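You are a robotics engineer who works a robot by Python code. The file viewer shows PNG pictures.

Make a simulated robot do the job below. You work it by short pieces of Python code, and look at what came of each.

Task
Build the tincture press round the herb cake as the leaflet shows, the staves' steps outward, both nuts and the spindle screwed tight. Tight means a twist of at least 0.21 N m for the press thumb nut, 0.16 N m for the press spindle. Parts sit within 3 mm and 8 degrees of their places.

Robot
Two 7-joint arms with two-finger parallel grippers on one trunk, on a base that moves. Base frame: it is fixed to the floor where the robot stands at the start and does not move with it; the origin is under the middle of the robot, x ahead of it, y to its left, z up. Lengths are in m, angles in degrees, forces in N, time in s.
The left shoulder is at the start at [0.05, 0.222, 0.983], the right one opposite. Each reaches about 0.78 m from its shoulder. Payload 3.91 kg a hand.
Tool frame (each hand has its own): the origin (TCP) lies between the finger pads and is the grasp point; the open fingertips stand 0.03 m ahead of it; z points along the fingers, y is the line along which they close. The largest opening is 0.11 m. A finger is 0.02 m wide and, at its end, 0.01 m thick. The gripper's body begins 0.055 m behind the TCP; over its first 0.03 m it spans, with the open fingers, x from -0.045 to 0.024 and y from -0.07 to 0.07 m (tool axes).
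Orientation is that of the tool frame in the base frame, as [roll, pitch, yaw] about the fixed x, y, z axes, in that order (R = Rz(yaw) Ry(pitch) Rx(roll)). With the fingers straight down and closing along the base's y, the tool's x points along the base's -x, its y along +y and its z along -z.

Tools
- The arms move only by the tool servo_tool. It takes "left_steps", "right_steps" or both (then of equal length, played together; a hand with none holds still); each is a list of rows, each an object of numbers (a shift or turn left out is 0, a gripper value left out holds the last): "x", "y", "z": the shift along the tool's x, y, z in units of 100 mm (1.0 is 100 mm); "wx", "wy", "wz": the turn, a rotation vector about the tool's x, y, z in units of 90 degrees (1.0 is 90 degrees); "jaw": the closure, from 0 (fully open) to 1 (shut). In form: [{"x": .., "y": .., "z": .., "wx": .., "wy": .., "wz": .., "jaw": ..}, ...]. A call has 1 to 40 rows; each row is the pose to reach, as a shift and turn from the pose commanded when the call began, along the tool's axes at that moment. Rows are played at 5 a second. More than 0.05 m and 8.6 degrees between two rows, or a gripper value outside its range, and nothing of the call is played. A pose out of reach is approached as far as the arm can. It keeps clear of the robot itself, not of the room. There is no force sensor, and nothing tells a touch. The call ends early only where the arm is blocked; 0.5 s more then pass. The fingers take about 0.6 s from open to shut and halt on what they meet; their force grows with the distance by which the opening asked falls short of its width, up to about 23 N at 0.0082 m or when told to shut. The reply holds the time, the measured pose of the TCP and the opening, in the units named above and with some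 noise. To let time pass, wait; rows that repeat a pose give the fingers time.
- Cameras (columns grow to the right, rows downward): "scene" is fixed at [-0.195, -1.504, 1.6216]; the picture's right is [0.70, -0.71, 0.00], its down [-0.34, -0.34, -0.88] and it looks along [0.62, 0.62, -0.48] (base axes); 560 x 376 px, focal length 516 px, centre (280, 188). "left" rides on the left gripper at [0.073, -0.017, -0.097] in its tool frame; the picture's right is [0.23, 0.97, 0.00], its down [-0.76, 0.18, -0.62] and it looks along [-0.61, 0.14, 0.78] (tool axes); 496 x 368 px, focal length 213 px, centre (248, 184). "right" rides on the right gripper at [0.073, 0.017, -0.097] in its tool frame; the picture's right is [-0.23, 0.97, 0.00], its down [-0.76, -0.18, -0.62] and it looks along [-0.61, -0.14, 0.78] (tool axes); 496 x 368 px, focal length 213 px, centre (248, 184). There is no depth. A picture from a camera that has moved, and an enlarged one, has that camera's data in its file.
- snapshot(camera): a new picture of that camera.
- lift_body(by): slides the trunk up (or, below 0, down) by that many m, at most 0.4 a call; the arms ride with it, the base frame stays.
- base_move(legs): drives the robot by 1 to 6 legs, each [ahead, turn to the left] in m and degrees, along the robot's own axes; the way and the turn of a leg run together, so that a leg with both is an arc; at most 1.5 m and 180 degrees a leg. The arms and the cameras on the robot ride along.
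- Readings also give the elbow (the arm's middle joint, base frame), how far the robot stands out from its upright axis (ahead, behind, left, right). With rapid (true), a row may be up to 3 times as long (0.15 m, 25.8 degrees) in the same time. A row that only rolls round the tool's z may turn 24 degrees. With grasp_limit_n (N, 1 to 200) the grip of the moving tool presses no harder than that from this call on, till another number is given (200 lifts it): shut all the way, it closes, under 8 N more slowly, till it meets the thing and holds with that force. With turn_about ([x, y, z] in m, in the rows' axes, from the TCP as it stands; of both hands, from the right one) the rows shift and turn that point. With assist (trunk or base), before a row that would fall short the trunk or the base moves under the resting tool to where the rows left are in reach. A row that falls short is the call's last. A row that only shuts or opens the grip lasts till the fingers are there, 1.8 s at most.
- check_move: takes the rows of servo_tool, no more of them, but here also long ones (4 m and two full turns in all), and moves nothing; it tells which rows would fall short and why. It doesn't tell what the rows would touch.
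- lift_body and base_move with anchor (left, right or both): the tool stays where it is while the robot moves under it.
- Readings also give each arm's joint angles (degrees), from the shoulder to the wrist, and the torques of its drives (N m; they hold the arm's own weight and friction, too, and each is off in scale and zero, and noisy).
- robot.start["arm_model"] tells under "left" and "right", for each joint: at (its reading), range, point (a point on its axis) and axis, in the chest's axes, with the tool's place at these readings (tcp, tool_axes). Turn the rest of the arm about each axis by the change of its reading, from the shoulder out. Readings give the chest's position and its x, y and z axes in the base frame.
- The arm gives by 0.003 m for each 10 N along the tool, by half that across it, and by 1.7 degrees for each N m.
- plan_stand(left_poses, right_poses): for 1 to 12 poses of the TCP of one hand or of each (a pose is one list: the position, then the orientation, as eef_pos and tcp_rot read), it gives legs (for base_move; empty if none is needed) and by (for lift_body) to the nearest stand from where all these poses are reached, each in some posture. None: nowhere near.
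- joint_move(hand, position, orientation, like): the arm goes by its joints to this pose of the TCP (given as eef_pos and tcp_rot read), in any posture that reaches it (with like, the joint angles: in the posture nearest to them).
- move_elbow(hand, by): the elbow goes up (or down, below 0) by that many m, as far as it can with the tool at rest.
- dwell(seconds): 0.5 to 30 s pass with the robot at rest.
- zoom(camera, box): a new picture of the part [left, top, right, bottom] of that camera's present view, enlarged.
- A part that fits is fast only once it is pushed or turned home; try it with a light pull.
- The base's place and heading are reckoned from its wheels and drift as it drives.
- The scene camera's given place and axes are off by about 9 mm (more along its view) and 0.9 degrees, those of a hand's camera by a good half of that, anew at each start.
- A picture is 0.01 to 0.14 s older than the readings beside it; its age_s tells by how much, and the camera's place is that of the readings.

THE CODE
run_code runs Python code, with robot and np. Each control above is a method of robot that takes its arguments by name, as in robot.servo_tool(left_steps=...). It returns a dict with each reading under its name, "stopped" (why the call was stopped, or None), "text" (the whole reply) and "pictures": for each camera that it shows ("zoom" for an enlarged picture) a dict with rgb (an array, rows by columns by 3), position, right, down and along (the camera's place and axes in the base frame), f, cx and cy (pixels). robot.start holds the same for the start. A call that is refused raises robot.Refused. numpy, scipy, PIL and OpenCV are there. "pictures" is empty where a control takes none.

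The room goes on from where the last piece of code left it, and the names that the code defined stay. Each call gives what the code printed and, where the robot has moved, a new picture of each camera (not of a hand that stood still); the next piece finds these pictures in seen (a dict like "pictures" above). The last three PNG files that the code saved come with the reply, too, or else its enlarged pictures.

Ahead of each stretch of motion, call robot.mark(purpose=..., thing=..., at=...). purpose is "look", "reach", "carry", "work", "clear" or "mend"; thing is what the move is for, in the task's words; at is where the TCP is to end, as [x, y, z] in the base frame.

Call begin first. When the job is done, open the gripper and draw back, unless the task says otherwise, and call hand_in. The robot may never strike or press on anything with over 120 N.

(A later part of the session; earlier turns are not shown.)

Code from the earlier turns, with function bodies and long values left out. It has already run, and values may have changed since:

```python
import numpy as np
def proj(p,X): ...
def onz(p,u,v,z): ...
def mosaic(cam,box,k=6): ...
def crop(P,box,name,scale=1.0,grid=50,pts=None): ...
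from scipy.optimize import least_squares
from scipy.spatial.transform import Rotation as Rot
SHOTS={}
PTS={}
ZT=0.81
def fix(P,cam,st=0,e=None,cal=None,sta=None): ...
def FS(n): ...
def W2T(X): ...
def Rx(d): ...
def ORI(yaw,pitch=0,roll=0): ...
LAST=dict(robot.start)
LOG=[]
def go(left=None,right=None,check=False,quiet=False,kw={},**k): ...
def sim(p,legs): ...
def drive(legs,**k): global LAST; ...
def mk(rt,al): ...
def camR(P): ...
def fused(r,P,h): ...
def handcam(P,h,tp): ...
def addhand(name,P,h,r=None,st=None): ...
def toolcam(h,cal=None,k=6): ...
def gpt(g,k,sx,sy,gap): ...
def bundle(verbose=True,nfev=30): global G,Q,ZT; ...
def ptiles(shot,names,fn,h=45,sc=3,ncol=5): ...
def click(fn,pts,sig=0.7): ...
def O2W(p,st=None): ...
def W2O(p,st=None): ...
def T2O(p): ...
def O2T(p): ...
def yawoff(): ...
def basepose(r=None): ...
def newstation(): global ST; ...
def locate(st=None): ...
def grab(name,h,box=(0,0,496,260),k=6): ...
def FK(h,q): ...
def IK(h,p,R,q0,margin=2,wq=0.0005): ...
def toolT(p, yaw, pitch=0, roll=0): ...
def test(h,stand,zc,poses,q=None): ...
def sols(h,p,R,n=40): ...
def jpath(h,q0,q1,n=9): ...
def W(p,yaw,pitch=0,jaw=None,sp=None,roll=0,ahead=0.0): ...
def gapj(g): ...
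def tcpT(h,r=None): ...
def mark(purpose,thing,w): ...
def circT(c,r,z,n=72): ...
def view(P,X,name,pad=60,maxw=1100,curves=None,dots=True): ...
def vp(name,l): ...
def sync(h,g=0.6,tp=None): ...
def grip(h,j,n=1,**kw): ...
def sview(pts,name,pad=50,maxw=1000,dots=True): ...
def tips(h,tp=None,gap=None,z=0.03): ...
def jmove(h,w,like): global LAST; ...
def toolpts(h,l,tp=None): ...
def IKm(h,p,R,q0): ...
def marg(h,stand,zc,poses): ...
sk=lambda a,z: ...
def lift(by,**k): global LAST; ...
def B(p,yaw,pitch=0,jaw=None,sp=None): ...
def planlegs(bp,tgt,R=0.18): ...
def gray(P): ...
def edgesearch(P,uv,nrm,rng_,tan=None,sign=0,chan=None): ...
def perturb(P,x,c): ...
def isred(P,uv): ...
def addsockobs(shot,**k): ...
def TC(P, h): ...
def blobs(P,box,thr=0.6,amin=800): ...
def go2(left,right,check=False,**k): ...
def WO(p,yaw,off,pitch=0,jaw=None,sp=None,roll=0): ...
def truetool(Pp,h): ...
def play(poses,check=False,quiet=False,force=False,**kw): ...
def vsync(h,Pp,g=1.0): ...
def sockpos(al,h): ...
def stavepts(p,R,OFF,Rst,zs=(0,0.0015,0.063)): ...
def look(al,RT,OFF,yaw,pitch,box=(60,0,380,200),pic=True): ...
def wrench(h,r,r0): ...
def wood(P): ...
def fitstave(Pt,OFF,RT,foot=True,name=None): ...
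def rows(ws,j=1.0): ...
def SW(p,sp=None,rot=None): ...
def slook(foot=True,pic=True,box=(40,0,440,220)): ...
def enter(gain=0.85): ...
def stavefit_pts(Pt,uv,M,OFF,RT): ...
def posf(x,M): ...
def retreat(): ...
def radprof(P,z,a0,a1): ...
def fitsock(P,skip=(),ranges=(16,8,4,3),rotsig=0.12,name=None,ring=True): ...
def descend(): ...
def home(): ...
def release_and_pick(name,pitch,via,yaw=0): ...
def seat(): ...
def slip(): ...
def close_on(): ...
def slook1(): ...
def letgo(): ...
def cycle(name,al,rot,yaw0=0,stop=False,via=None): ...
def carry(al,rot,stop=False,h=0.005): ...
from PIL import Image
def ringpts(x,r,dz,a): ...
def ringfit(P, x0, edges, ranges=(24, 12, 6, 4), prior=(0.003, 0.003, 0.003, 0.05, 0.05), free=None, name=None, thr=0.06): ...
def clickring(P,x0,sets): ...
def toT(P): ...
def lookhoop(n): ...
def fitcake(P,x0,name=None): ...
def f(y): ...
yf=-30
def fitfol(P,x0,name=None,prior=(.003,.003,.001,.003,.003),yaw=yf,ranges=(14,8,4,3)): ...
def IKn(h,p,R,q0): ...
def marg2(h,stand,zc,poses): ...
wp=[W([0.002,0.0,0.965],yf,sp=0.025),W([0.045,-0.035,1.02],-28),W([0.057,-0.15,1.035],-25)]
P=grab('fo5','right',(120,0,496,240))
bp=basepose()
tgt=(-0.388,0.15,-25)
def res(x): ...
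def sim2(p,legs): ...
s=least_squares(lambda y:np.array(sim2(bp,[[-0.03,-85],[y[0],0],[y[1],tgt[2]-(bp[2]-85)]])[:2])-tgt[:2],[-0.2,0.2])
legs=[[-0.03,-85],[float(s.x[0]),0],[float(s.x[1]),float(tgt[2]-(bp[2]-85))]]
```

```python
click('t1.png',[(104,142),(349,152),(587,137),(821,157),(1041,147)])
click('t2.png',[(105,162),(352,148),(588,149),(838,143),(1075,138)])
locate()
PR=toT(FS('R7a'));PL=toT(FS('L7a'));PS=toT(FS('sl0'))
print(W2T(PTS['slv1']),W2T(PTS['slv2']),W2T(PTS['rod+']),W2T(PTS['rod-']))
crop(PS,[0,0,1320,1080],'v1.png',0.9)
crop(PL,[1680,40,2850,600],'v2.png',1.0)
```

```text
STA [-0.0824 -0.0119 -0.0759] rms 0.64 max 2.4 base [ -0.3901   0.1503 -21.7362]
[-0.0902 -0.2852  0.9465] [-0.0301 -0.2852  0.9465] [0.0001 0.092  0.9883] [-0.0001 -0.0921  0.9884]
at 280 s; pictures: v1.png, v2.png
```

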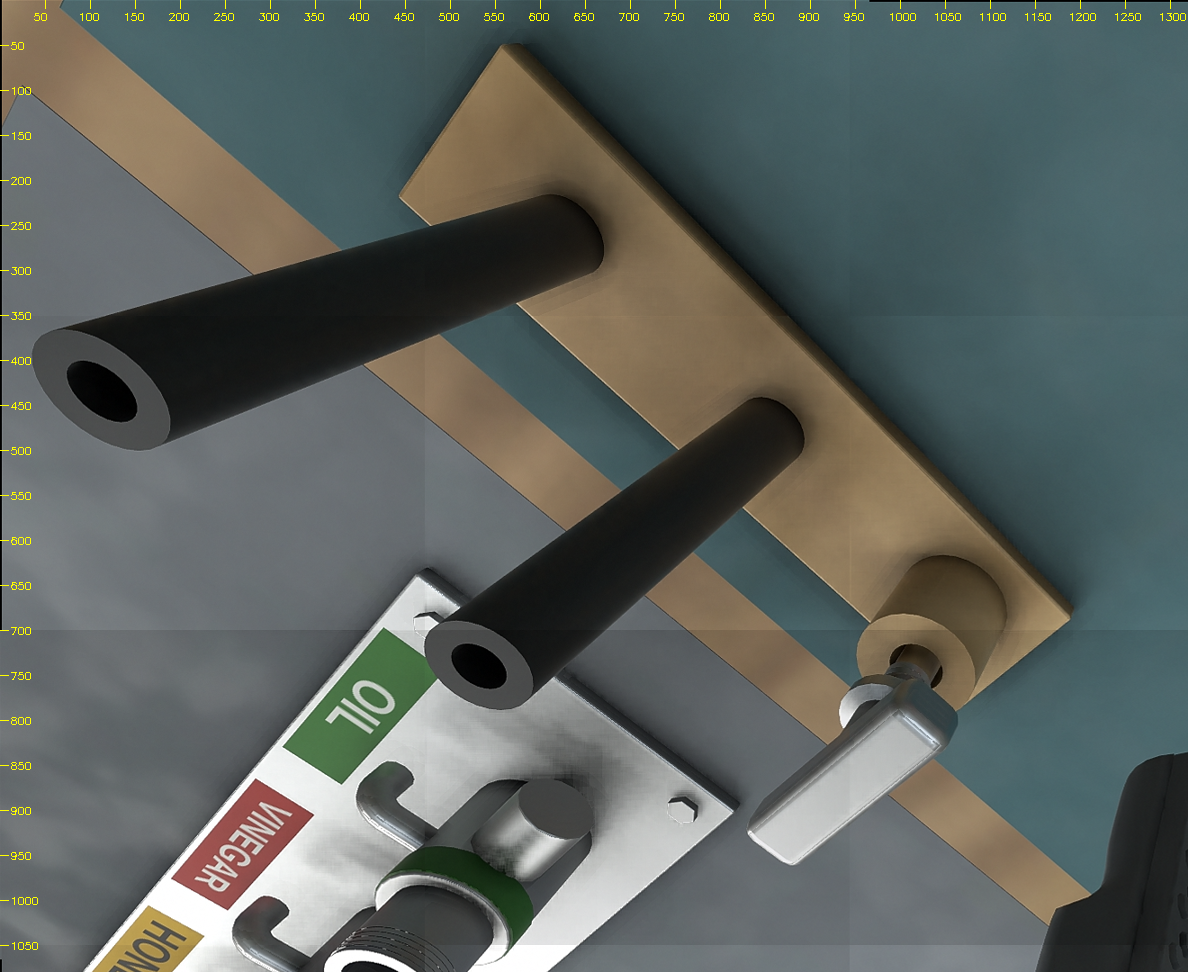

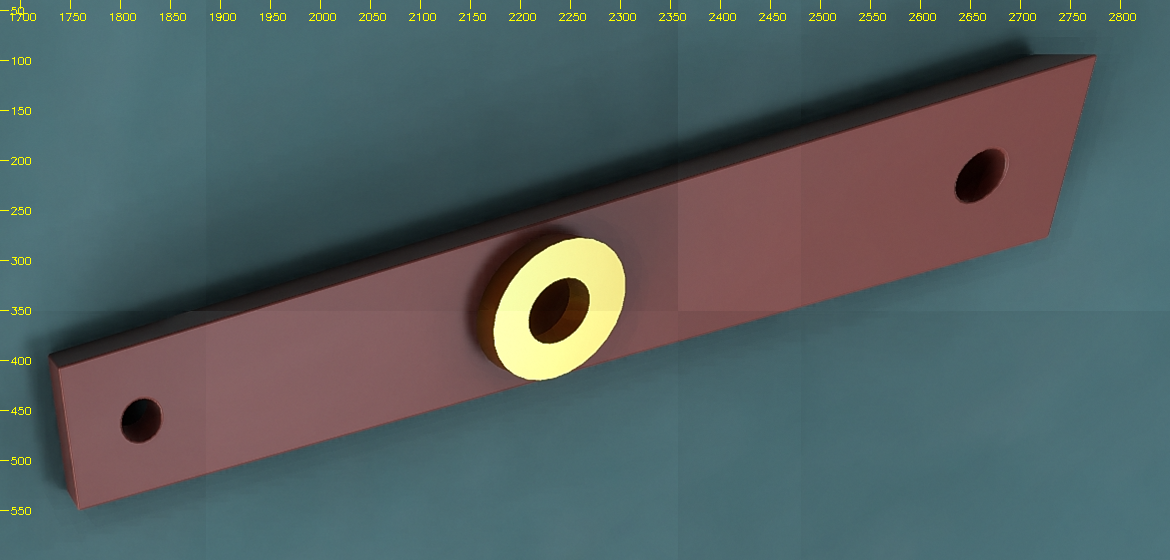

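```python
AA=np.arange(0,360,8.)
for P_,nm in((PS,'sl0'),(PR,'R7a')):
    for c in([-0.0902,-0.2852,0.9465],[-0.0301,-0.2852,0.9465]):
        x=ringfit(P_,np.r_[c,0,0],[(0.009,0,AA),(0.0046,0,AA)],ranges=(8,4,3),prior=(.002,.002,.0002,.002,.002),free=[[1e-3,1e-5],[1e-3,1e-5]],thr=0.02)
b1=np.array([(535,196),(560,195),(585,208),(602,235),(600,266)])/0.9;b2=np.array([(748,401),(762,397),(785,405),(803,430),(800,455)])/0.9
for b,c in((b1,[-0.0902,-0.2852]),(b2,[-0.0301,-0.2852])):
    s=least_squares(lambda z:[np.linalg.norm(onz(PS,u,v,z[0])[:2]-c)-0.009 for u,v in b],[0.81]);print(s.x,s.fun)
print(onz(PS,1072/0.9,612/0.9,0.8085),onz(PS,1071/0.9,621/0.9,0.8085),onz(PS,400/0.9,196/0.9,0.8085))
```

```text
n 90 inl 88 med 0.08 x mm [ -90.62 -284.36  946.49] tilt [ 0.01 -0.01] dr,dz [-0.02 -0.   -0.08  0.  ]
n 90 inl 90 med 0.1 x mm [ -30.55 -284.41  946.49] tilt [ 0. -0.] dr,dz [-0.04 -0.   -0.09  0.  ]
n 90 inl 88 med 0.06 x mm [ -90.11 -285.24  946.5 ] tilt [ 0. -0.] dr,dz [-0.03 -0.   -0.13  0.  ]
n 90 inl 85 med 0.07 x mm [ -30.06 -285.26  946.5 ] tilt [0.01 0.  ] dr,dz [-0.02 -0.   -0.13  0.  ]
[0.8068] [ 0.0013  0.0007  0.0006 -0.0002 -0.0007]
[0.8066] [ 0.0003  0.0004  0.0002 -0.0004 -0.0005]
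[ 0.058  -0.2575  0.8085] [ 0.0599 -0.2599  0.8085] [-0.12   -0.3081  0.8085]
at 280 s; pictures: none, as the robot has not moved
```

```python
o=np.array([1680,40.])
h1,h2=o+[141,420],o+[981,176]
s=least_squares(lambda z:[np.linalg.norm(onz(PL,*h1,z[0])-onz(PL,*h2,z[0]))-0.184],[0.816]);zt=s.x[0];print('top z',zt)
zt=0.8165
H1,H2=onz(PL,*h1,zt),onz(PL,*h2,zt);print(H1,H2,np.linalg.norm(H2-H1),(H1+H2)/2,np.degrees(np.arctan2(*(H2-H1)[[1,0]])))
cs=[onz(PL,*(o+p),zt) for p in([58,368],[79,509],[1049,236],[1095,56])];print(np.round(cs,4),np.linalg.norm(cs[0]-cs[1]),np.linalg.norm(cs[1]-cs[2]))
for z in(0.8165,0.8225,0.8265): print(onz(PL,*(o+[559,310]),z))
print(onz(PL,*(o+[49,355]),ZT))
crop(toT(FS('cb0')),[0,0,1200,600],'v1.png',1.0)
```

```text
top z 0.8185616729476274
[0.0641 0.2349 0.8165] [0.1224 0.4106 0.8165] 0.18510056446929635 [0.0933 0.3228 0.8165] 71.64801755948436
[[0.0425 0.2232 0.8165]
 [0.0744 0.2129 0.8165]
 [0.1439 0.4224 0.8165]
 [0.1119 0.4324 0.8165]] 0.033560213191516225 0.22071114101043993
[0.0971 0.3264 0.8165]
[0.0947 0.3243 0.8225]
[0.0931 0.3229 0.8265]
[0.0424 0.2233 0.8005]
at 280 s; pictures: v1.png
```

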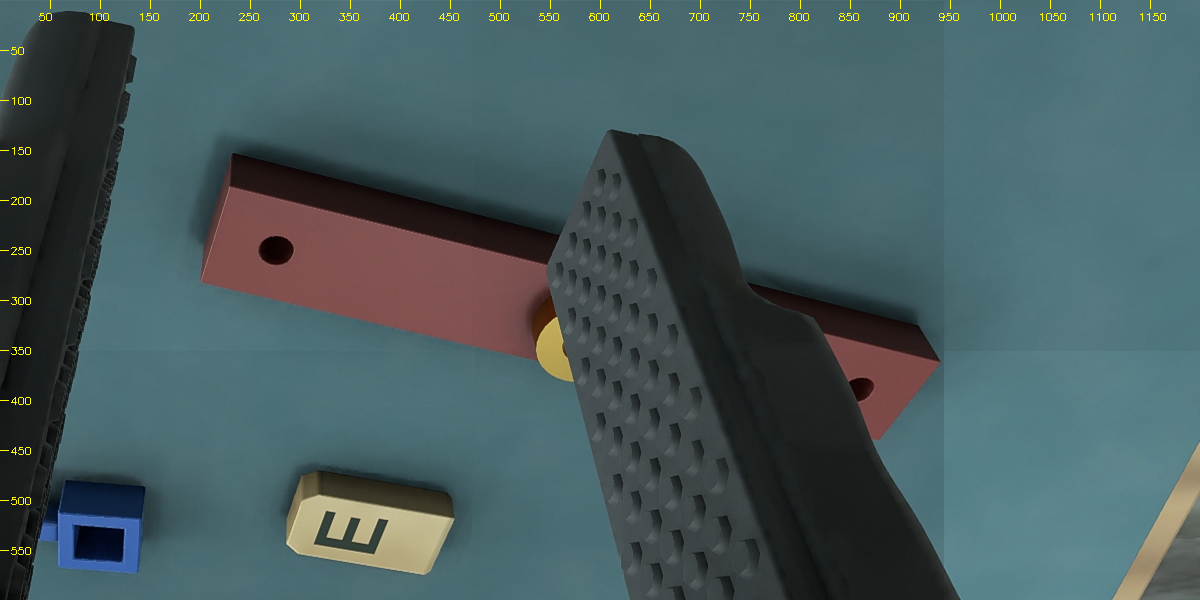

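```python
ys=-22;s2=np.array([-0.0301,-0.2852,0.9465]);s1=np.array([-0.0902,-0.2852,0.9465]);cb=np.array([0.0927,0.3222]);ycb=71.65
wr=[W(s2+[0,0,0.06],ys-3),W(s2+[0,0,0.035],ys,sp=0.015),W(s2+[0,0,0.018],ys,sp=0.012)]
wl=[W([0.075,0.29,1.02],10),W(np.r_[cb,0.92],65,jaw=gapj(0.056)),W(np.r_[cb,0.878],ycb,sp=0.025)]
mark('reach','sleeve',W(s2-[0,0,0.012],ys))
go(left=wl,right=wr)
P=grab('sl1','right',(190,90,320,230));PT=toT(FS('sl1'))
x=ringfit(PT,np.r_[s2,0,0],[(0.009,0,AA),(0.0045,0,AA)],ranges=(20,10,4,3),prior=(.003,.003,.0005,.002,.002),thr=0.02,name='v1.png')
print(tcpT('right'),x[:3]-tcpT('right'))
```

```text
left pos [ 0.9238 -0.0343  0.8797] err mm [3.4 0.6 1.7] rot err [0.   0.   0.04] gap 0.056 
   q [102.8, 73.5, -110.3, 113.0, -89.7, 81.3, -47.9] tq [8.8, -1.1, 5.85, 0.36, 0.06, 0.05, -0.02] elb [0.8135, 0.2271, 1.1129]
right pos [ 0.6839 -0.6072  0.9667] err mm [-1.1  1.   2.2] rot err [ 0.28  0.06 -0.11] gap 0.0383 
   q [108.3, 48.2, -105.9, 87.6, -77.7, 88.6, -142.2] tq [16.97, -1.89, 4.78, -1.41, 0.14, -0.01, -0.02] elb [0.3931, -0.6131, 1.16]
t 284.0 stopped None base [0.4126, -0.1104, -32.3] chest [0.4158, -0.1129, 1.098] out [0.542, 0.293, 0.568, 0.5]
n 90 inl 87 med 0.07 x mm [ -30.08 -285.02  946.59] tilt [ 0.01 -0.  ] dr,dz [ 0.02 -0.02  0.07  0.02]
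[-0.0314 -0.2844  0.9667] [ 0.0013 -0.0006 -0.0201]
at 284 s; pictures: scene, right, left, v1.png
```

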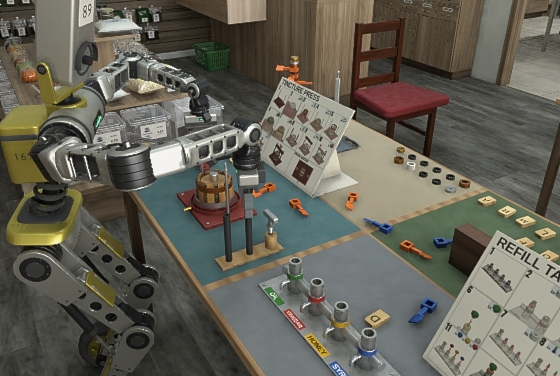

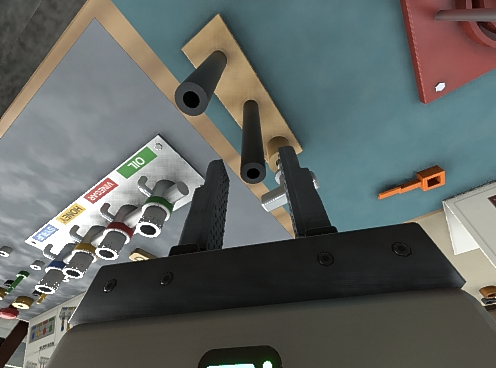

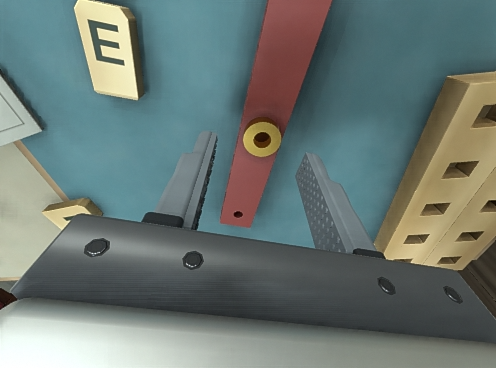

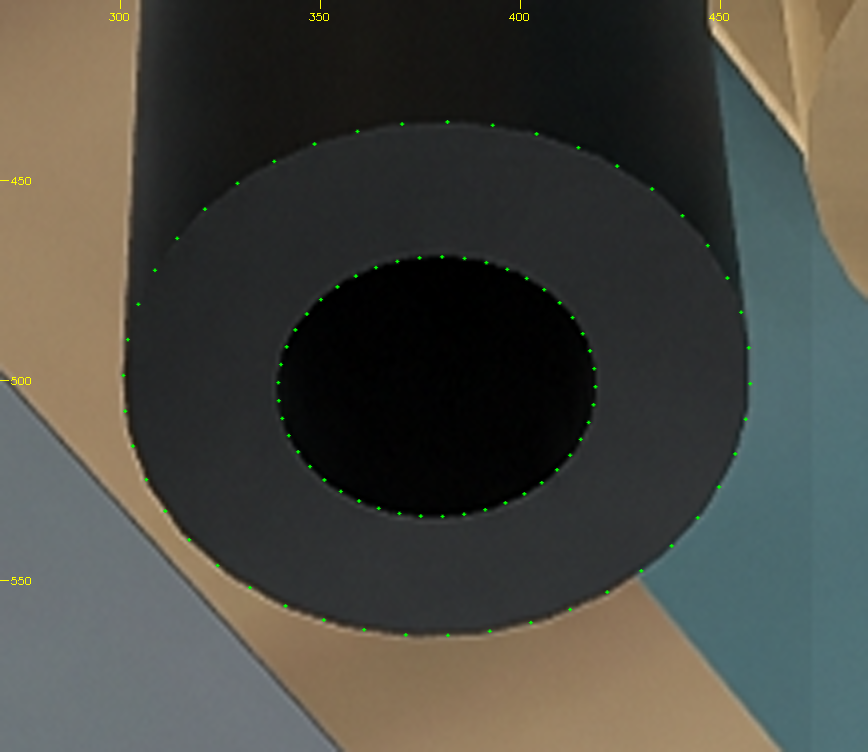

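```python
g=s2+[0.0009,-0.0005,-0.0115]
go(right=[W(g+[0,0,0.012],ys,sp=0.014,jaw=gapj(0.032)),W(g,ys,sp=0.008,jaw=gapj(0.028))])
print(tcpT('right')-s2);r0=LAST
grip('right',1.0,grasp_limit_n=14);print(wrench('right',LAST,r0))
mark('carry','sleeve',W([0,0.092,0.941],ys))
go(right=[W(g+[0,0,0.015],ys,sp=0.008),W(g+[0,0,0.06],ys,sp=0.018)]);print(wrench('right',LAST,r0),tcpT('right')-s2)
S=mosaic('scene',[205,180,290,275],6);Image.fromarray(S['rgb']).resize((1020,1140)).save('v3.png')
```

```text
right pos [ 0.6855 -0.6078  0.9337] err mm [-0.3  1.1 -1.3] rot err [ 0.28  0.06 -0.11] gap 0.0286 
   q [104.9, 48.4, -106.7, 88.1, -79.8, 85.0, -141.8] tq [17.17, -1.04, 4.8, -1.13, 0.06, -0.11, 0.0] elb [0.3944, -0.6157, 1.1479]
t 285.1 stopped None base [0.4126, -0.1104, -32.3] chest [0.4158, -0.1129, 1.0981] out [0.543, 0.293, 0.568, 0.501]
[ 0.0004  0.0005 -0.0128]
right pos [ 0.6854 -0.6078  0.9337] err mm [-0.4  1.1 -1.3] rot err [ 0.28  0.06 -0.11] gap 0.0164 
   q [104.9, 48.4, -106.7, 88.1, -79.8, 85.0, -141.8] tq [17.24, -1.76, 4.86, -1.28, 0.1, -0.02, 0.0] elb [0.3944, -0.6157, 1.1479]
t 286.2 stopped None base [0.4126, -0.1104, -32.3] chest [0.4158, -0.1128, 1.098] out [0.543, 0.293, 0.568, 0.501]
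[0.2 0.6 0.1]
right pos [ 0.6841 -0.6082  0.9947] err mm [-1.7  0.7 -0.3] rot err [ 0.22 -0.02 -0.11] gap 0.0163 
   q [110.1, 47.9, -103.4, 86.2, -76.7, 92.7, -142.6] tq [17.33, -2.67, 5.01, -1.59, 0.15, 0.0, -0.02] elb [0.3963, -0.6147, 1.1638]
t 287.7 stopped None base [0.4126, -0.1104, -32.3] chest [0.4158, -0.1128, 1.098] out [0.541, 0.293, 0.568, 0.498]
[0.9 1.3 0.3] [-0.0009 -0.0002  0.0482]
at 288 s; pictures: scene, right, v3.png
```

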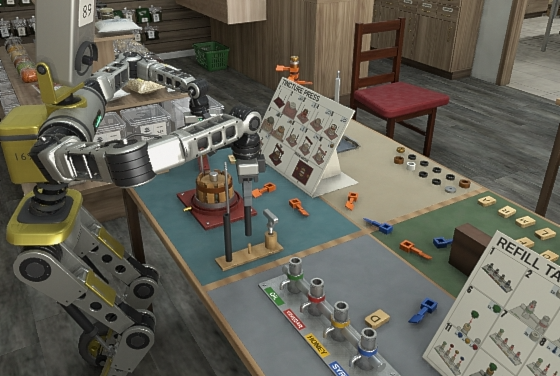

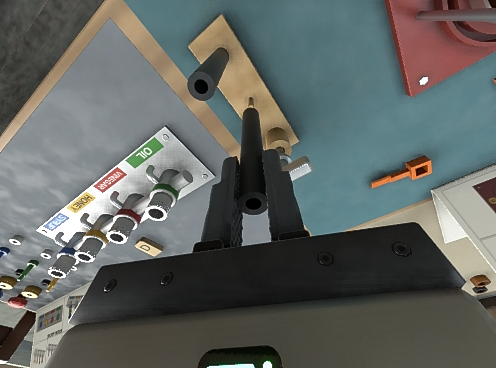

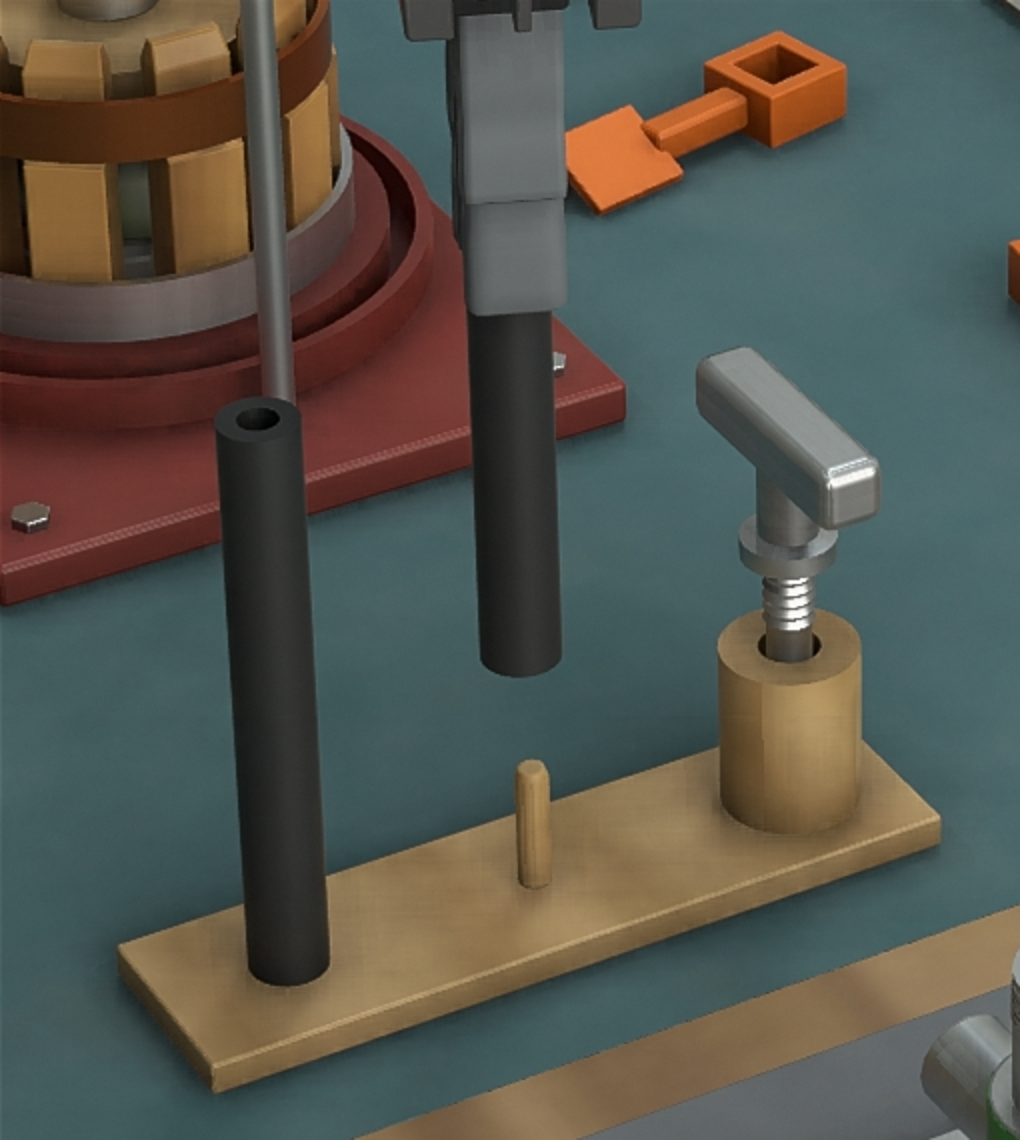

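```python
def lateral(P,A,B_,r,ts=(0.02,0.98),ranges=(10,5,3),n=30,name=None,thr=0.02,slope=0.05,sides=(1,-1)):
    """silhouette fit of a cylinder A->B_: returns normal and shifts at A, B_"""
    A=np.array(A,float);B_=np.array(B_,float);ax=(B_-A);L=np.linalg.norm(ax);ax/=L
    d=A-P['position'];d-=ax*(d@ax);D=np.linalg.norm(d);d/=D;nn=np.cross(ax,d);t=np.linspace(*ts,n)
    def model(y):
        rr=r+y[2];return np.vstack([A+np.outer(t*L,ax)+np.outer(y[0]+(y[1]-y[0])*t+s*rr*np.sqrt(1-(r/D)**2),nn)-d*rr*r/D for s in sides])
    x=np.zeros(3)
    for rg in ranges:
        X=model(x);uv=proj(P,X);tn=proj(P,X+ax*1e-3)-uv;tn/=np.linalg.norm(tn,axis=1)[:,None];nr=np.stack([-tn[:,1],tn[:,0]],1)
        off,st,_=edgesearch(P,uv,nr,rg);m=uv+nr*off[:,None];ok=st>thr
        f=lambda y:np.r_[((proj(P,model(y)[ok])-m[ok])*nr[ok]).sum(1),(y[1]-y[0])/(slope*L),y[2]/1e-4,y[:2]/0.01]
        x=least_squares(f,x,x_scale=1e-3,loss='cauchy',f_scale=max(1,rg/4)).x
    e=f(x)[:ok.sum()]
    if name: view(P,model(x),name,pad=50,maxw=700)
    print('  lat n',ok.sum(),'inl',(np.abs(e)<1).sum(),'shift mm',np.round(x*1e3,2),'normal',np.round(nn,2))
    return nn,x[0],x[1]
def sleevehand(n,x0=None):
    Pt=TC(SHOTS[n],'right');x0=np.array([0,0,-0.0128,0,0.]) if x0 is None else x0
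    top=ringfit(Pt,x0,[(0.009,0,np.arange(-70,70,6.)),(0.0045,0,AA)],ranges=(14,6,3),prior=(.002,.002,.001,.005,.005),thr=0.01)[:3]
    bot=np.array([top[0],top[1],top[2]+0.14])
    bot=ringfit(Pt,np.r_[bot,0,0],[(0.009,0,np.arange(-65,95,5.))],ranges=(10,5,3),prior=(.003,.003,.00005,.005,.005),thr=0.02,name='v1.png')[:3]
    return top,bot
grab('sl2','right',(210,70,300,230));stop,sbot=sleevehand('sl2');print(stop,sbot)
```

```text
n 69 inl 69 med 0.07 x mm [  0.38  -0.01 -12.5 ] tilt [ 0.02 -0.07] dr,dz [-0.05  0.03  0.06 -0.02]
n 32 inl 32 med 0.04 x mm [ -0.84  -0.18 127.5 ] tilt [ 0. -0.] dr,dz [-0. -0.]
[ 0.0004 -0.     -0.0125] [-0.0008 -0.0002  0.1275]
at 288 s; pictures: v1.png
```

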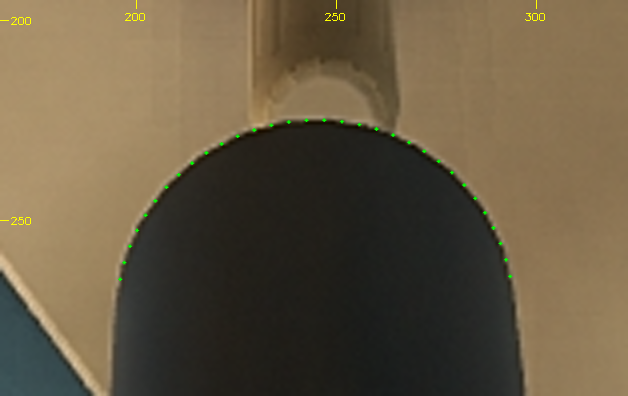

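```python
def align(ax):
    ax=np.array(ax)/np.linalg.norm(ax);v=np.cross(ax,[0,0,1.]);s=np.linalg.norm(v)
    return Rot.from_rotvec(v/max(s,1e-9)*np.arctan2(s,ax[2])).as_matrix()
def WA(p,yaw,off,ax,jaw=None,sp=None):
    R=ORI(yaw+yawoff())@align(ax);return (T2O(p)-R@np.array(off),R,jaw,sp)
sax=sbot-stop;RP=np.array([0,0.092,0.9884])
wp=[WA([-0.033,-0.26,0.94],ys,sbot,sax),WA([-0.035,-0.14,1.012],ys,sbot,sax),WA([-0.004,0.07,1.02],ys,sbot,sax),WA(RP+[0,0,0.022],ys,sbot,sax,sp=0.02),WA(RP+[0,0,0.010],ys,sbot,sax,sp=0.007)]
go(right=wp)
def looksleeve(n,RP,scene=True):
    global stop,sbot
    grab(n,'right',(130,0,380,230));stop,sbot=sleevehand(n,np.r_[stop,0,0])
    Pw=FS(n);p,R=truetool(Pw,'right');PT=toT(Pw);b=W2T(p+R@sbot);t=W2T(p+R@stop);print('by joints: bottom',b,'top',t)
    n1,a,_=lateral(PT,RP-[0,0,0.0],RP-[0,0,0.10],0.004,ts=(0.25,0.95),name='v1.png',slope=0.004)
    eq=[(n1[:2],n1@(b-RP)-a)]
    if scene:
        PSc=toT(fix(mosaic('scene',SB,6),'scene'))
        n2,a,_=lateral(PSc,b,t,0.009,ts=(0.03,0.4),slope=0.005,ranges=(12,6,3))
        n3,a2,_=lateral(PSc,RP,RP-[0,0,0.06],0.004,ts=(0.05,0.95),slope=0.003,ranges=(10,5,3))
        eq.append((n2[:2],n2@(b-RP)+a-a2));view(PSc,np.array([b,RP,t*0.5+b*0.5,RP-[0,0,0.06]]),'v2.png',pad=70,maxw=900)
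        d=np.linalg.solve(np.array([e[0] for e in eq]),[e[1] for e in eq]);print('offset mm',np.round(d*1e3,2));return d
SB=[170,100,260,200]
d=looksleeve('sl3',RP)
```

```text
right pos [ 0.7854 -0.2418  1.1245] err mm [-0.7  1.8 -1.4] rot err [ 0.11 -0.07 -0.21] gap 0.0163 
   q [124.7, -4.6, -92.7, 68.6, -55.1, 97.4, -104.9] tq [15.26, 3.89, 3.72, -3.12, 0.09, -0.05, 0.02] elb [0.5648, -0.4204, 1.2666]
t 290.9 stopped None base [0.4126, -0.1104, -32.3] chest [0.4142, -0.1131, 1.0982] out [0.443, 0.293, 0.568, 0.293]
n 69 inl 69 med 0.07 x mm [  0.43  -0.   -12.61] tilt [ 0.04 -0.03] dr,dz [-0.01 -0.    0.04 -0.  ]
n 32 inl 31 med 0.11 x mm [ -0.78  -0.11 127.39] tilt [-0.01 -0.  ] dr,dz [-0.05  0.  ]
by joints: bottom [-0.0006  0.0936  0.9973] top [-0.0006  0.0933  1.1373]
  lat n 60 inl 50 shift mm [ 0.82  0.77 -0.05] normal [-0.55 -0.84 -0.  ]
  lat n 60 inl 58 shift mm [-0.23 -0.82 -0.28] normal [-0.93  0.36  0.  ]
  lat n 60 inl 60 shift mm [ 1.37  2.   -1.65] normal [ 0.93 -0.36  0.  ]
offset mm [1.11 1.46]
at 291 s; pictures: scene, right, v1.png, v2.png
```

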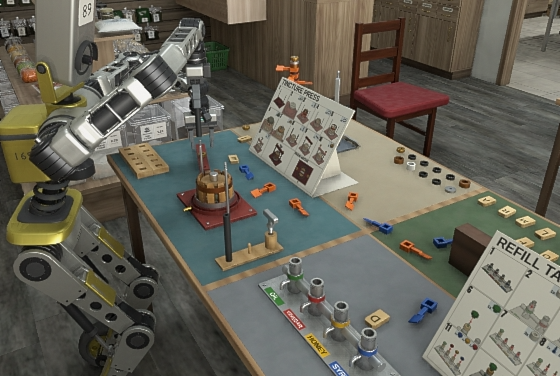

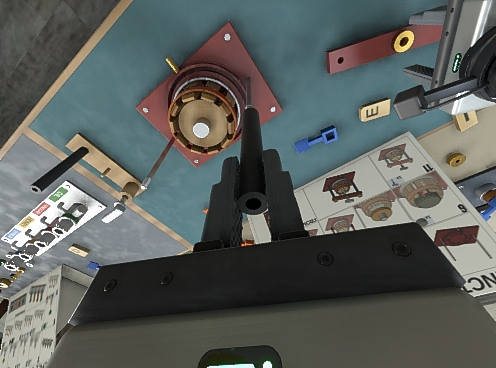

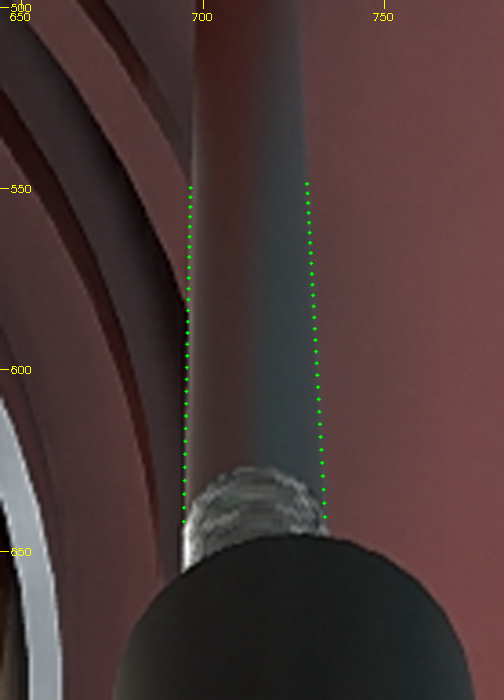

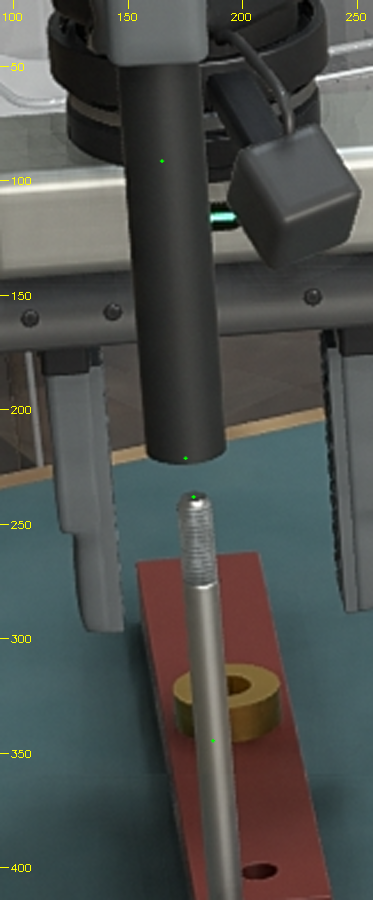

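```python
def looksleeve(n,RP,rodts=(0.0,0.06)):
    global stop,sbot
    grab(n,'right',(130,0,380,230));stop,sbot=sleevehand(n,np.r_[stop,0,0])
    Pw=FS(n);p,R=truetool(Pw,'right');PT=toT(Pw);b=W2T(p+R@sbot);t=W2T(p+R@stop);print('by joints: bottom',b,'top',t)
    n1,a,_=lateral(PT,RP-[0,0,0.0],RP-[0,0,0.12],0.004,ts=(0.32,0.98),name='v1.png',slope=0.003)
    eq=[(n1[:2],n1@(b-RP)-a)]
    PSc=toT(fix(mosaic('scene',SB,6),'scene'))
    n2,a,_=lateral(PSc,b,t,0.009,ts=(0.03,0.4),slope=0.005,ranges=(8,5,3))
    n3,a2,_=lateral(PSc,RP,RP-[0,0,0.02],0.004,ts=(0.15,0.95),slope=0.003,ranges=(3,2.5),n=14)
    eq.append((n2[:2],n2@(b-RP)+a-a2*(n2@n3)))
    view(PSc,np.array([b+a*n2+s*0.009*n2 for s in(1,-1)]+[RP-[0,0,z]+a2*n3+s*0.004*n3 for s in(1,-1) for z in(0.005,0.015)]),'v2.png',pad=50,maxw=900)
    d=np.linalg.solve(np.array([e[0] for e in eq]),[e[1] for e in eq]);print('offset mm',np.round(d*1e3,2));return d
corr=np.array([0.0005,-0.0022,0]);sax=sbot-stop
go(right=[WA(RP+corr+[0,0,0.0042],ys,sbot,sax,sp=0.003)])
d=looksleeve('sl4',RP)
```

```text
right pos [ 0.7869 -0.2449  1.1185] err mm [ 0.7  1.  -1.5] rot err [ 0.19  0.   -0.21] gap 0.0163 
   q [124.2, -3.8, -93.0, 69.7, -55.5, 96.9, -104.8] tq [16.04, 4.31, 3.93, -3.28, 0.08, -0.04, -0.01] elb [0.5646, -0.4253, 1.2649]
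t 292.2 stopped None base [0.4126, -0.1104, -32.3] chest [0.4142, -0.1131, 1.0982] out [0.443, 0.293, 0.568, 0.293]
n 69 inl 69 med 0.08 x mm [  0.5    0.01 -12.69] tilt [ 0.04 -0.03] dr,dz [-0.01 -0.    0.04  0.  ]
n 32 inl 31 med 0.12 x mm [ -0.75  -0.12 127.31] tilt [ 0.   -0.01] dr,dz [-0.04  0.  ]
by joints: bottom [0.0006 0.0902 0.9915] top [0.0008 0.0899 1.1315]
  lat n 60 inl 51 shift mm [-0.17 -0.18 -0.05] normal [-0.53 -0.85 -0.  ]
  lat n 60 inl 59 shift mm [ 0.32 -0.22 -0.28] normal [-0.93  0.36  0.  ]
  lat n 28 inl 27 shift mm [-0.06 -0.05 -0.08] normal [ 0.93 -0.36  0.  ]
offset mm [ 0.35 -1.81]
at 292 s; pictures: scene, right, v1.png, v2.png
```

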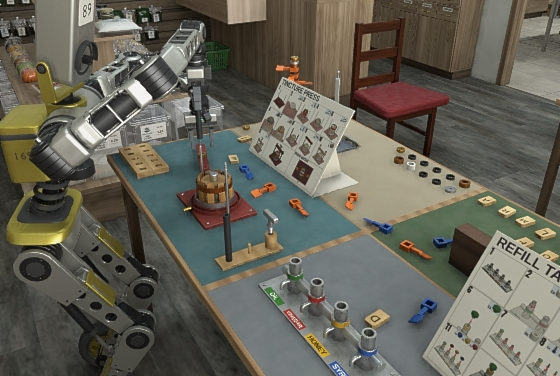

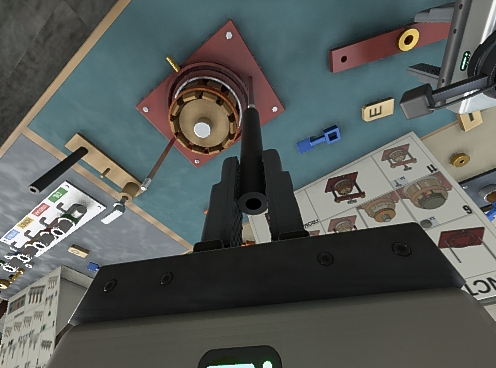

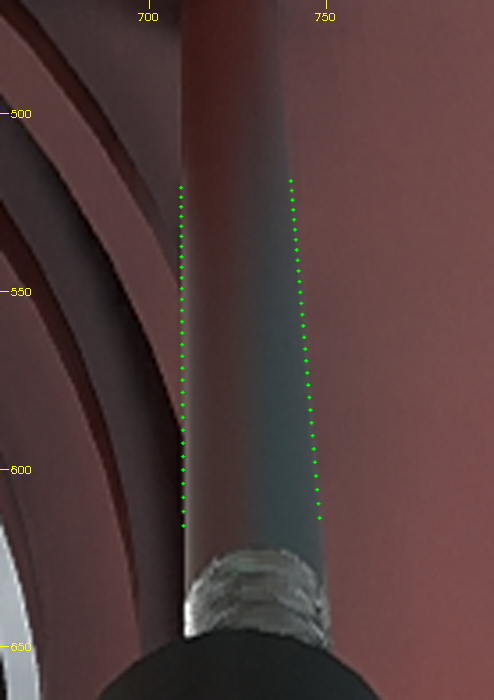

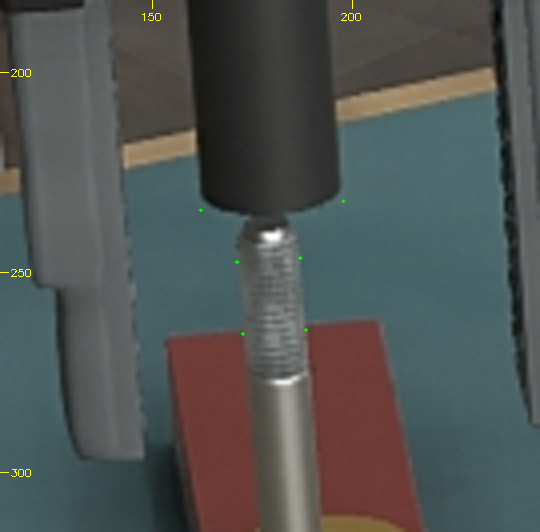

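```python
corr=corr+[-0.0003,0.0013,0];r0=LAST
w1=WA(RP+corr+[0,0,0.003],ys,sbot,sax)
play({'right':rows([w1,WA(RP+corr+[0,0,0.001],ys,sbot,sax),WA(RP+corr+[0,0,-0.002],ys,sbot,sax),WA(RP+corr+[0,0,-0.005],ys,sbot,sax)])})
print(wrench('right',LAST,r0))
d=looksleeve('sl5',RP)
```

```text
right pos [ 0.7867 -0.2412  1.1082] err mm [ 0.5  3.4 -2.5] rot err [ 0.05 -0.03 -0.21] gap 0.0163 
   q [123.3, -3.9, -93.4, 71.1, -56.1, 95.6, -103.9] tq [15.71, 3.66, 4.04, -3.4, 0.22, -0.04, -0.02] elb [0.5675, -0.4285, 1.2587]
t 293.4 stopped None base [0.4126, -0.1104, -32.3] chest [0.4143, -0.1132, 1.0982] out [0.443, 0.293, 0.568, 0.293]
[-0.3  0.8 -0.7]
n 69 inl 69 med 0.06 x mm [  0.54   0.01 -12.73] tilt [ 0.05 -0.03] dr,dz [-0.01 -0.    0.04  0.  ]
n 32 inl 31 med 0.09 x mm [ -0.73  -0.1  127.27] tilt [-0.01 -0.  ] dr,dz [-0.05  0.  ]
by joints: bottom [0.0003 0.0939 0.9816] top [0.0002 0.0938 1.1216]
  lat n 60 inl 51 shift mm [-0.94 -1.   -0.03] normal [-0.56 -0.83 -0.  ]
  lat n 60 inl 60 shift mm [-0.14 -0.57 -0.26] normal [-0.93  0.36 -0.  ]
  lat n 28 inl 25 shift mm [ 0.08  0.08 -0.05] normal [ 0.93 -0.36  0.  ]
offset mm [-0.01  1.  ]
at 293 s; pictures: scene, right, v1.png, v2.png
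```

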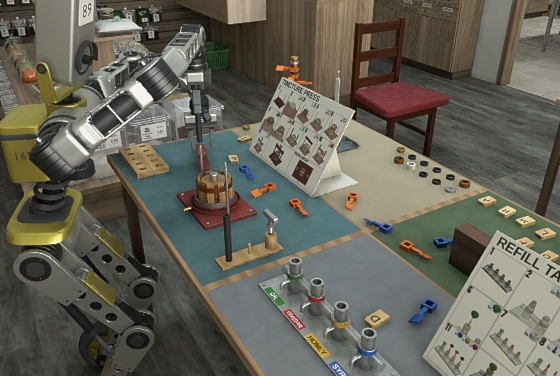

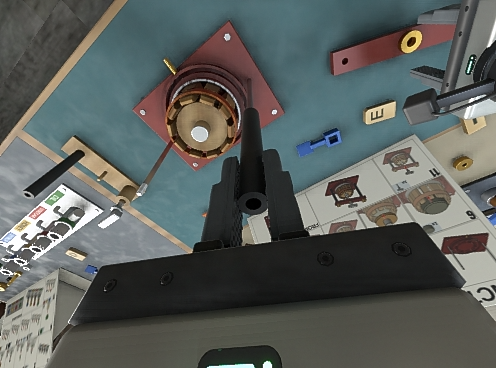

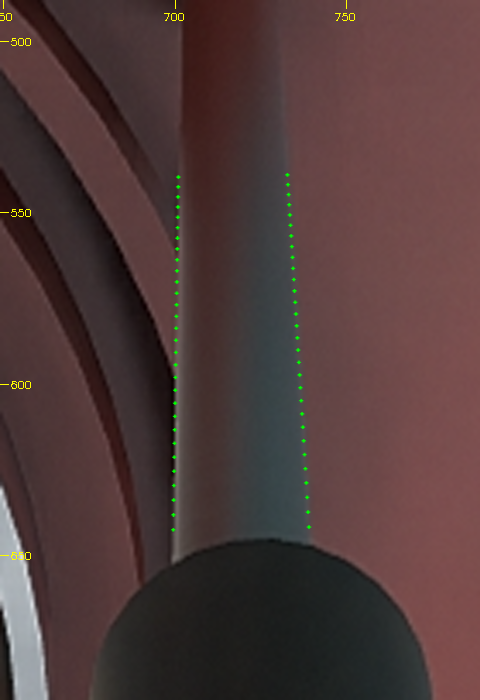

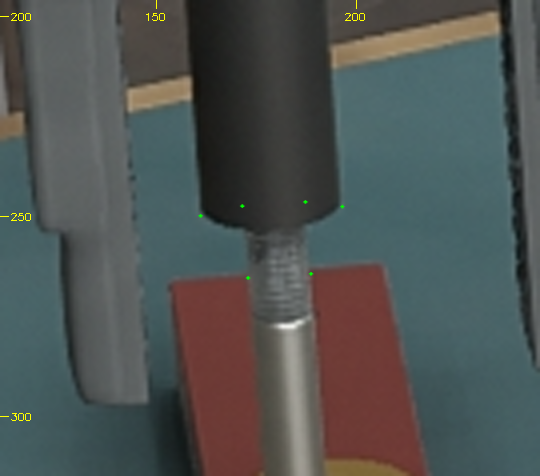

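```python
corr=corr+[0,-0.0005,0];r0=LAST
go(right=[WA(RP+corr+[0,0,-0.03],ys,sbot,sax,sp=0.014),WA(np.r_[RP[:2],0.83]+corr,ys,sbot,sax,sp=0.024),WA(np.r_[RP[:2],0.8125]+corr,ys,sbot,sax,sp=0.009)])
print(wrench('right',LAST,r0))
grab('sl6','right',(130,0,380,230));stop_,sbot_=sleevehand('sl6',np.r_[stop,0,0])
p,R=truetool(FS('sl6'),'right');print(W2T(p+R@sbot_),W2T(p+R@stop_))
Image.fromarray(SHOTS['sl6']['rgb']).resize((1000,920)).save('v1.png')
S=mosaic('scene',[165,120,265,230],6);Image.fromarray(S['rgb']).resize((900,990)).save('v3.png')
```

```text
right pos [ 0.7856 -0.2437  0.9386] err mm [-0.5  1.4 -1.2] rot err [ 0.19  0.   -0.01] gap 0.0163 
   q [109.0, -2.8, -105.2, 85.3, -68.7, 76.2, -96.8] tq [16.69, 3.45, 3.75, -3.17, -0.21, 0.17, 0.0] elb [0.5915, -0.4553, 1.1919]
t 295.8 stopped None base [0.4126, -0.1104, -32.3] chest [0.4142, -0.1129, 1.0979] out [0.443, 0.293, 0.568, 0.293]
[ 0.2 -0.9  0.9]
n 61 inl 56 med 0.18 x mm [ -0.01  -0.06 -13.36] tilt [0.03 0.09] dr,dz [ 0.01 -0.01  0.07  0.01]
n 32 inl 32 med 0.2 x mm [ -0.56  -0.13 126.64] tilt [ 0.01 -0.  ] dr,dz [ 0.01 -0.  ]
[-0.0003  0.0921  0.8123] [0.0002 0.0916 0.9523]
at 296 s; pictures: scene, right, v1.png, v3.png
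```

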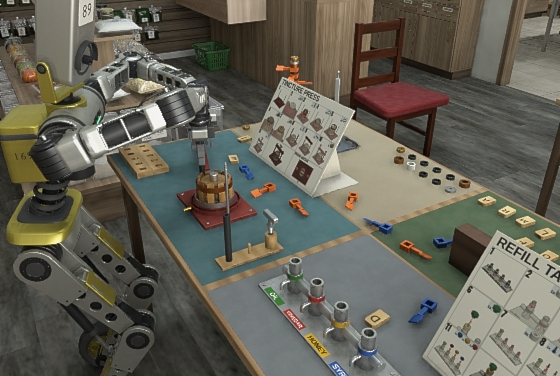

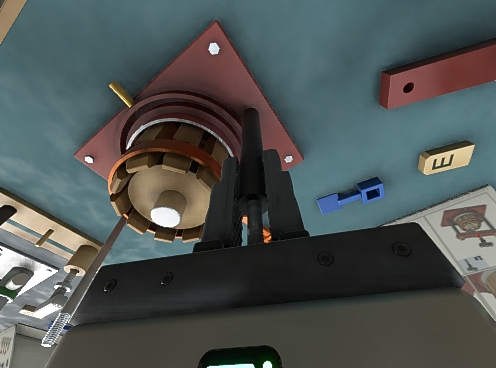

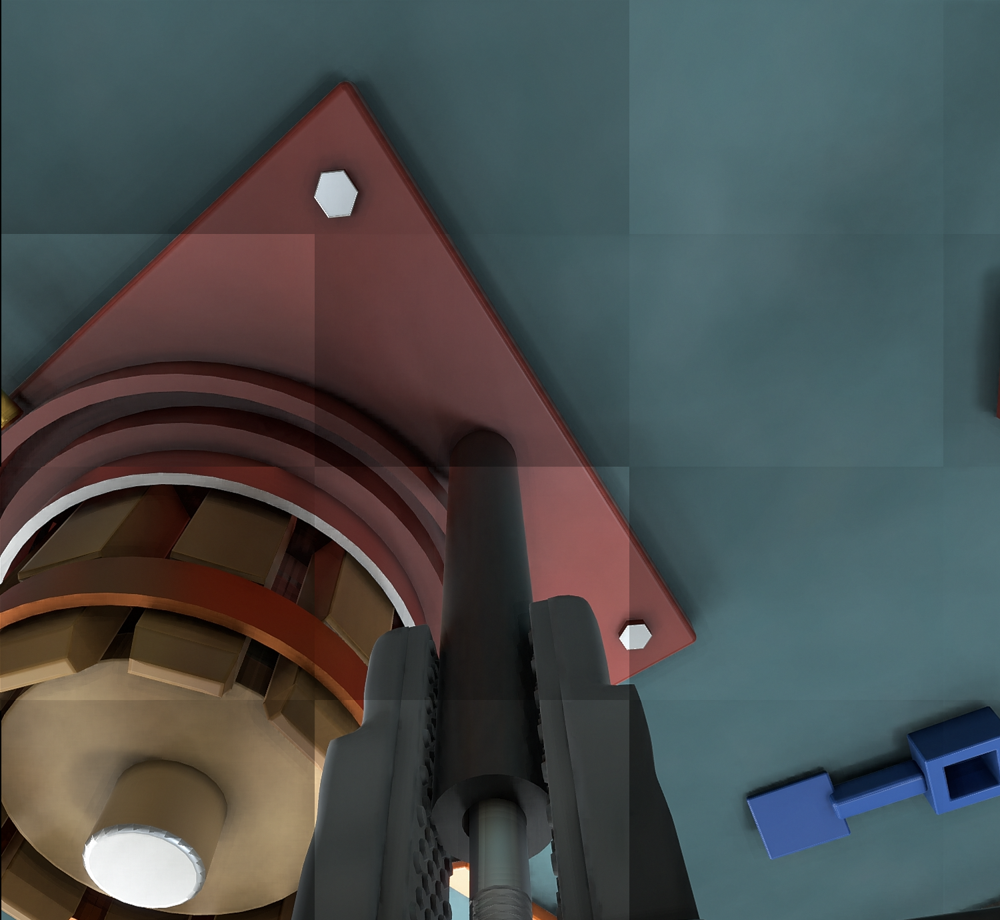

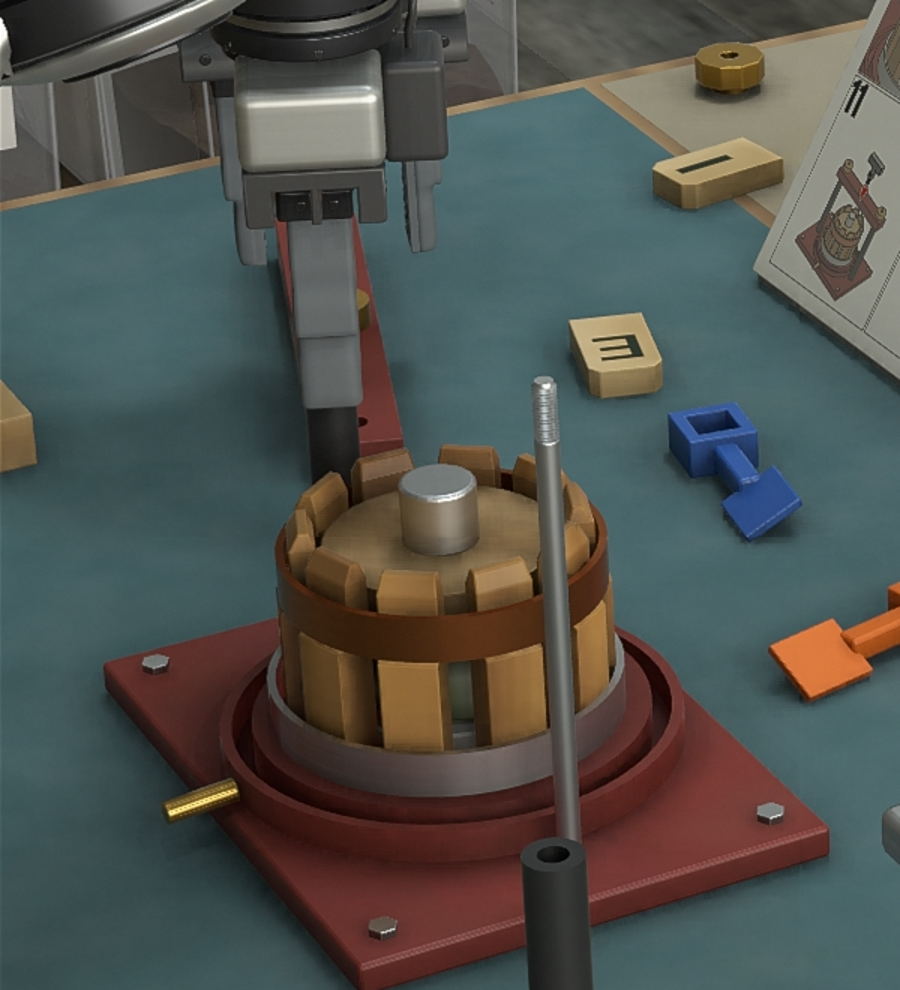

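```python
mark('clear','sleeve',W([0,0.092,1.03],ys))
grip('right',gapj(0.038),quiet=True)
wp=[W([-0.002,0.093,1.0],ys,sp=0.04),W([-0.008,0.092,1.036],ys,sp=0.035),W([-0.07,-0.14,1.035],ys),W(s1+[0,0.004,0.062],ys),W(s1+[0,0,0.035],ys,sp=0.018),W(s1+[0,0,0.018],ys,sp=0.012)]
mark('reach','sleeve',W(s1-[0,0,0.012],ys))
go(right=wp)
P=grab('sm1','right',(190,90,320,230));PT=toT(FS('sm1'))
x=ringfit(PT,np.r_[s1,0,0],[(0.009,0,AA),(0.0045,0,AA)],ranges=(20,10,4,3),prior=(.003,.003,.0005,.002,.002),thr=0.02,name='v1.png')
print(tcpT('right'),x[:3]-tcpT('right'))
```

```text
right pos [ 0.6251 -0.5966  0.9643] err mm [-0.9  0.2 -0.2] rot err [ 0.05  0.08 -0.01] gap 0.0383 
   q [114.1, 58.9, -110.5, 102.1, -78.0, 88.0, -138.9] tq [13.92, -3.69, 4.8, -1.58, 0.08, -0.06, -0.02] elb [0.336, -0.6191, 1.1585]
t 300.0 stopped None base [0.4126, -0.1104, -32.3] chest [0.4162, -0.1137, 1.0978] out [0.487, 0.293, 0.568, 0.536]
n 90 inl 89 med 0.06 x mm [ -90.38 -285.14  946.47] tilt [0.   0.01] dr,dz [-0.04 -0.01  0.04  0.01]
[-0.0911 -0.2851  0.9643] [ 0.0008 -0.     -0.0178]
at 300 s; pictures: scene, right, v1.png
```

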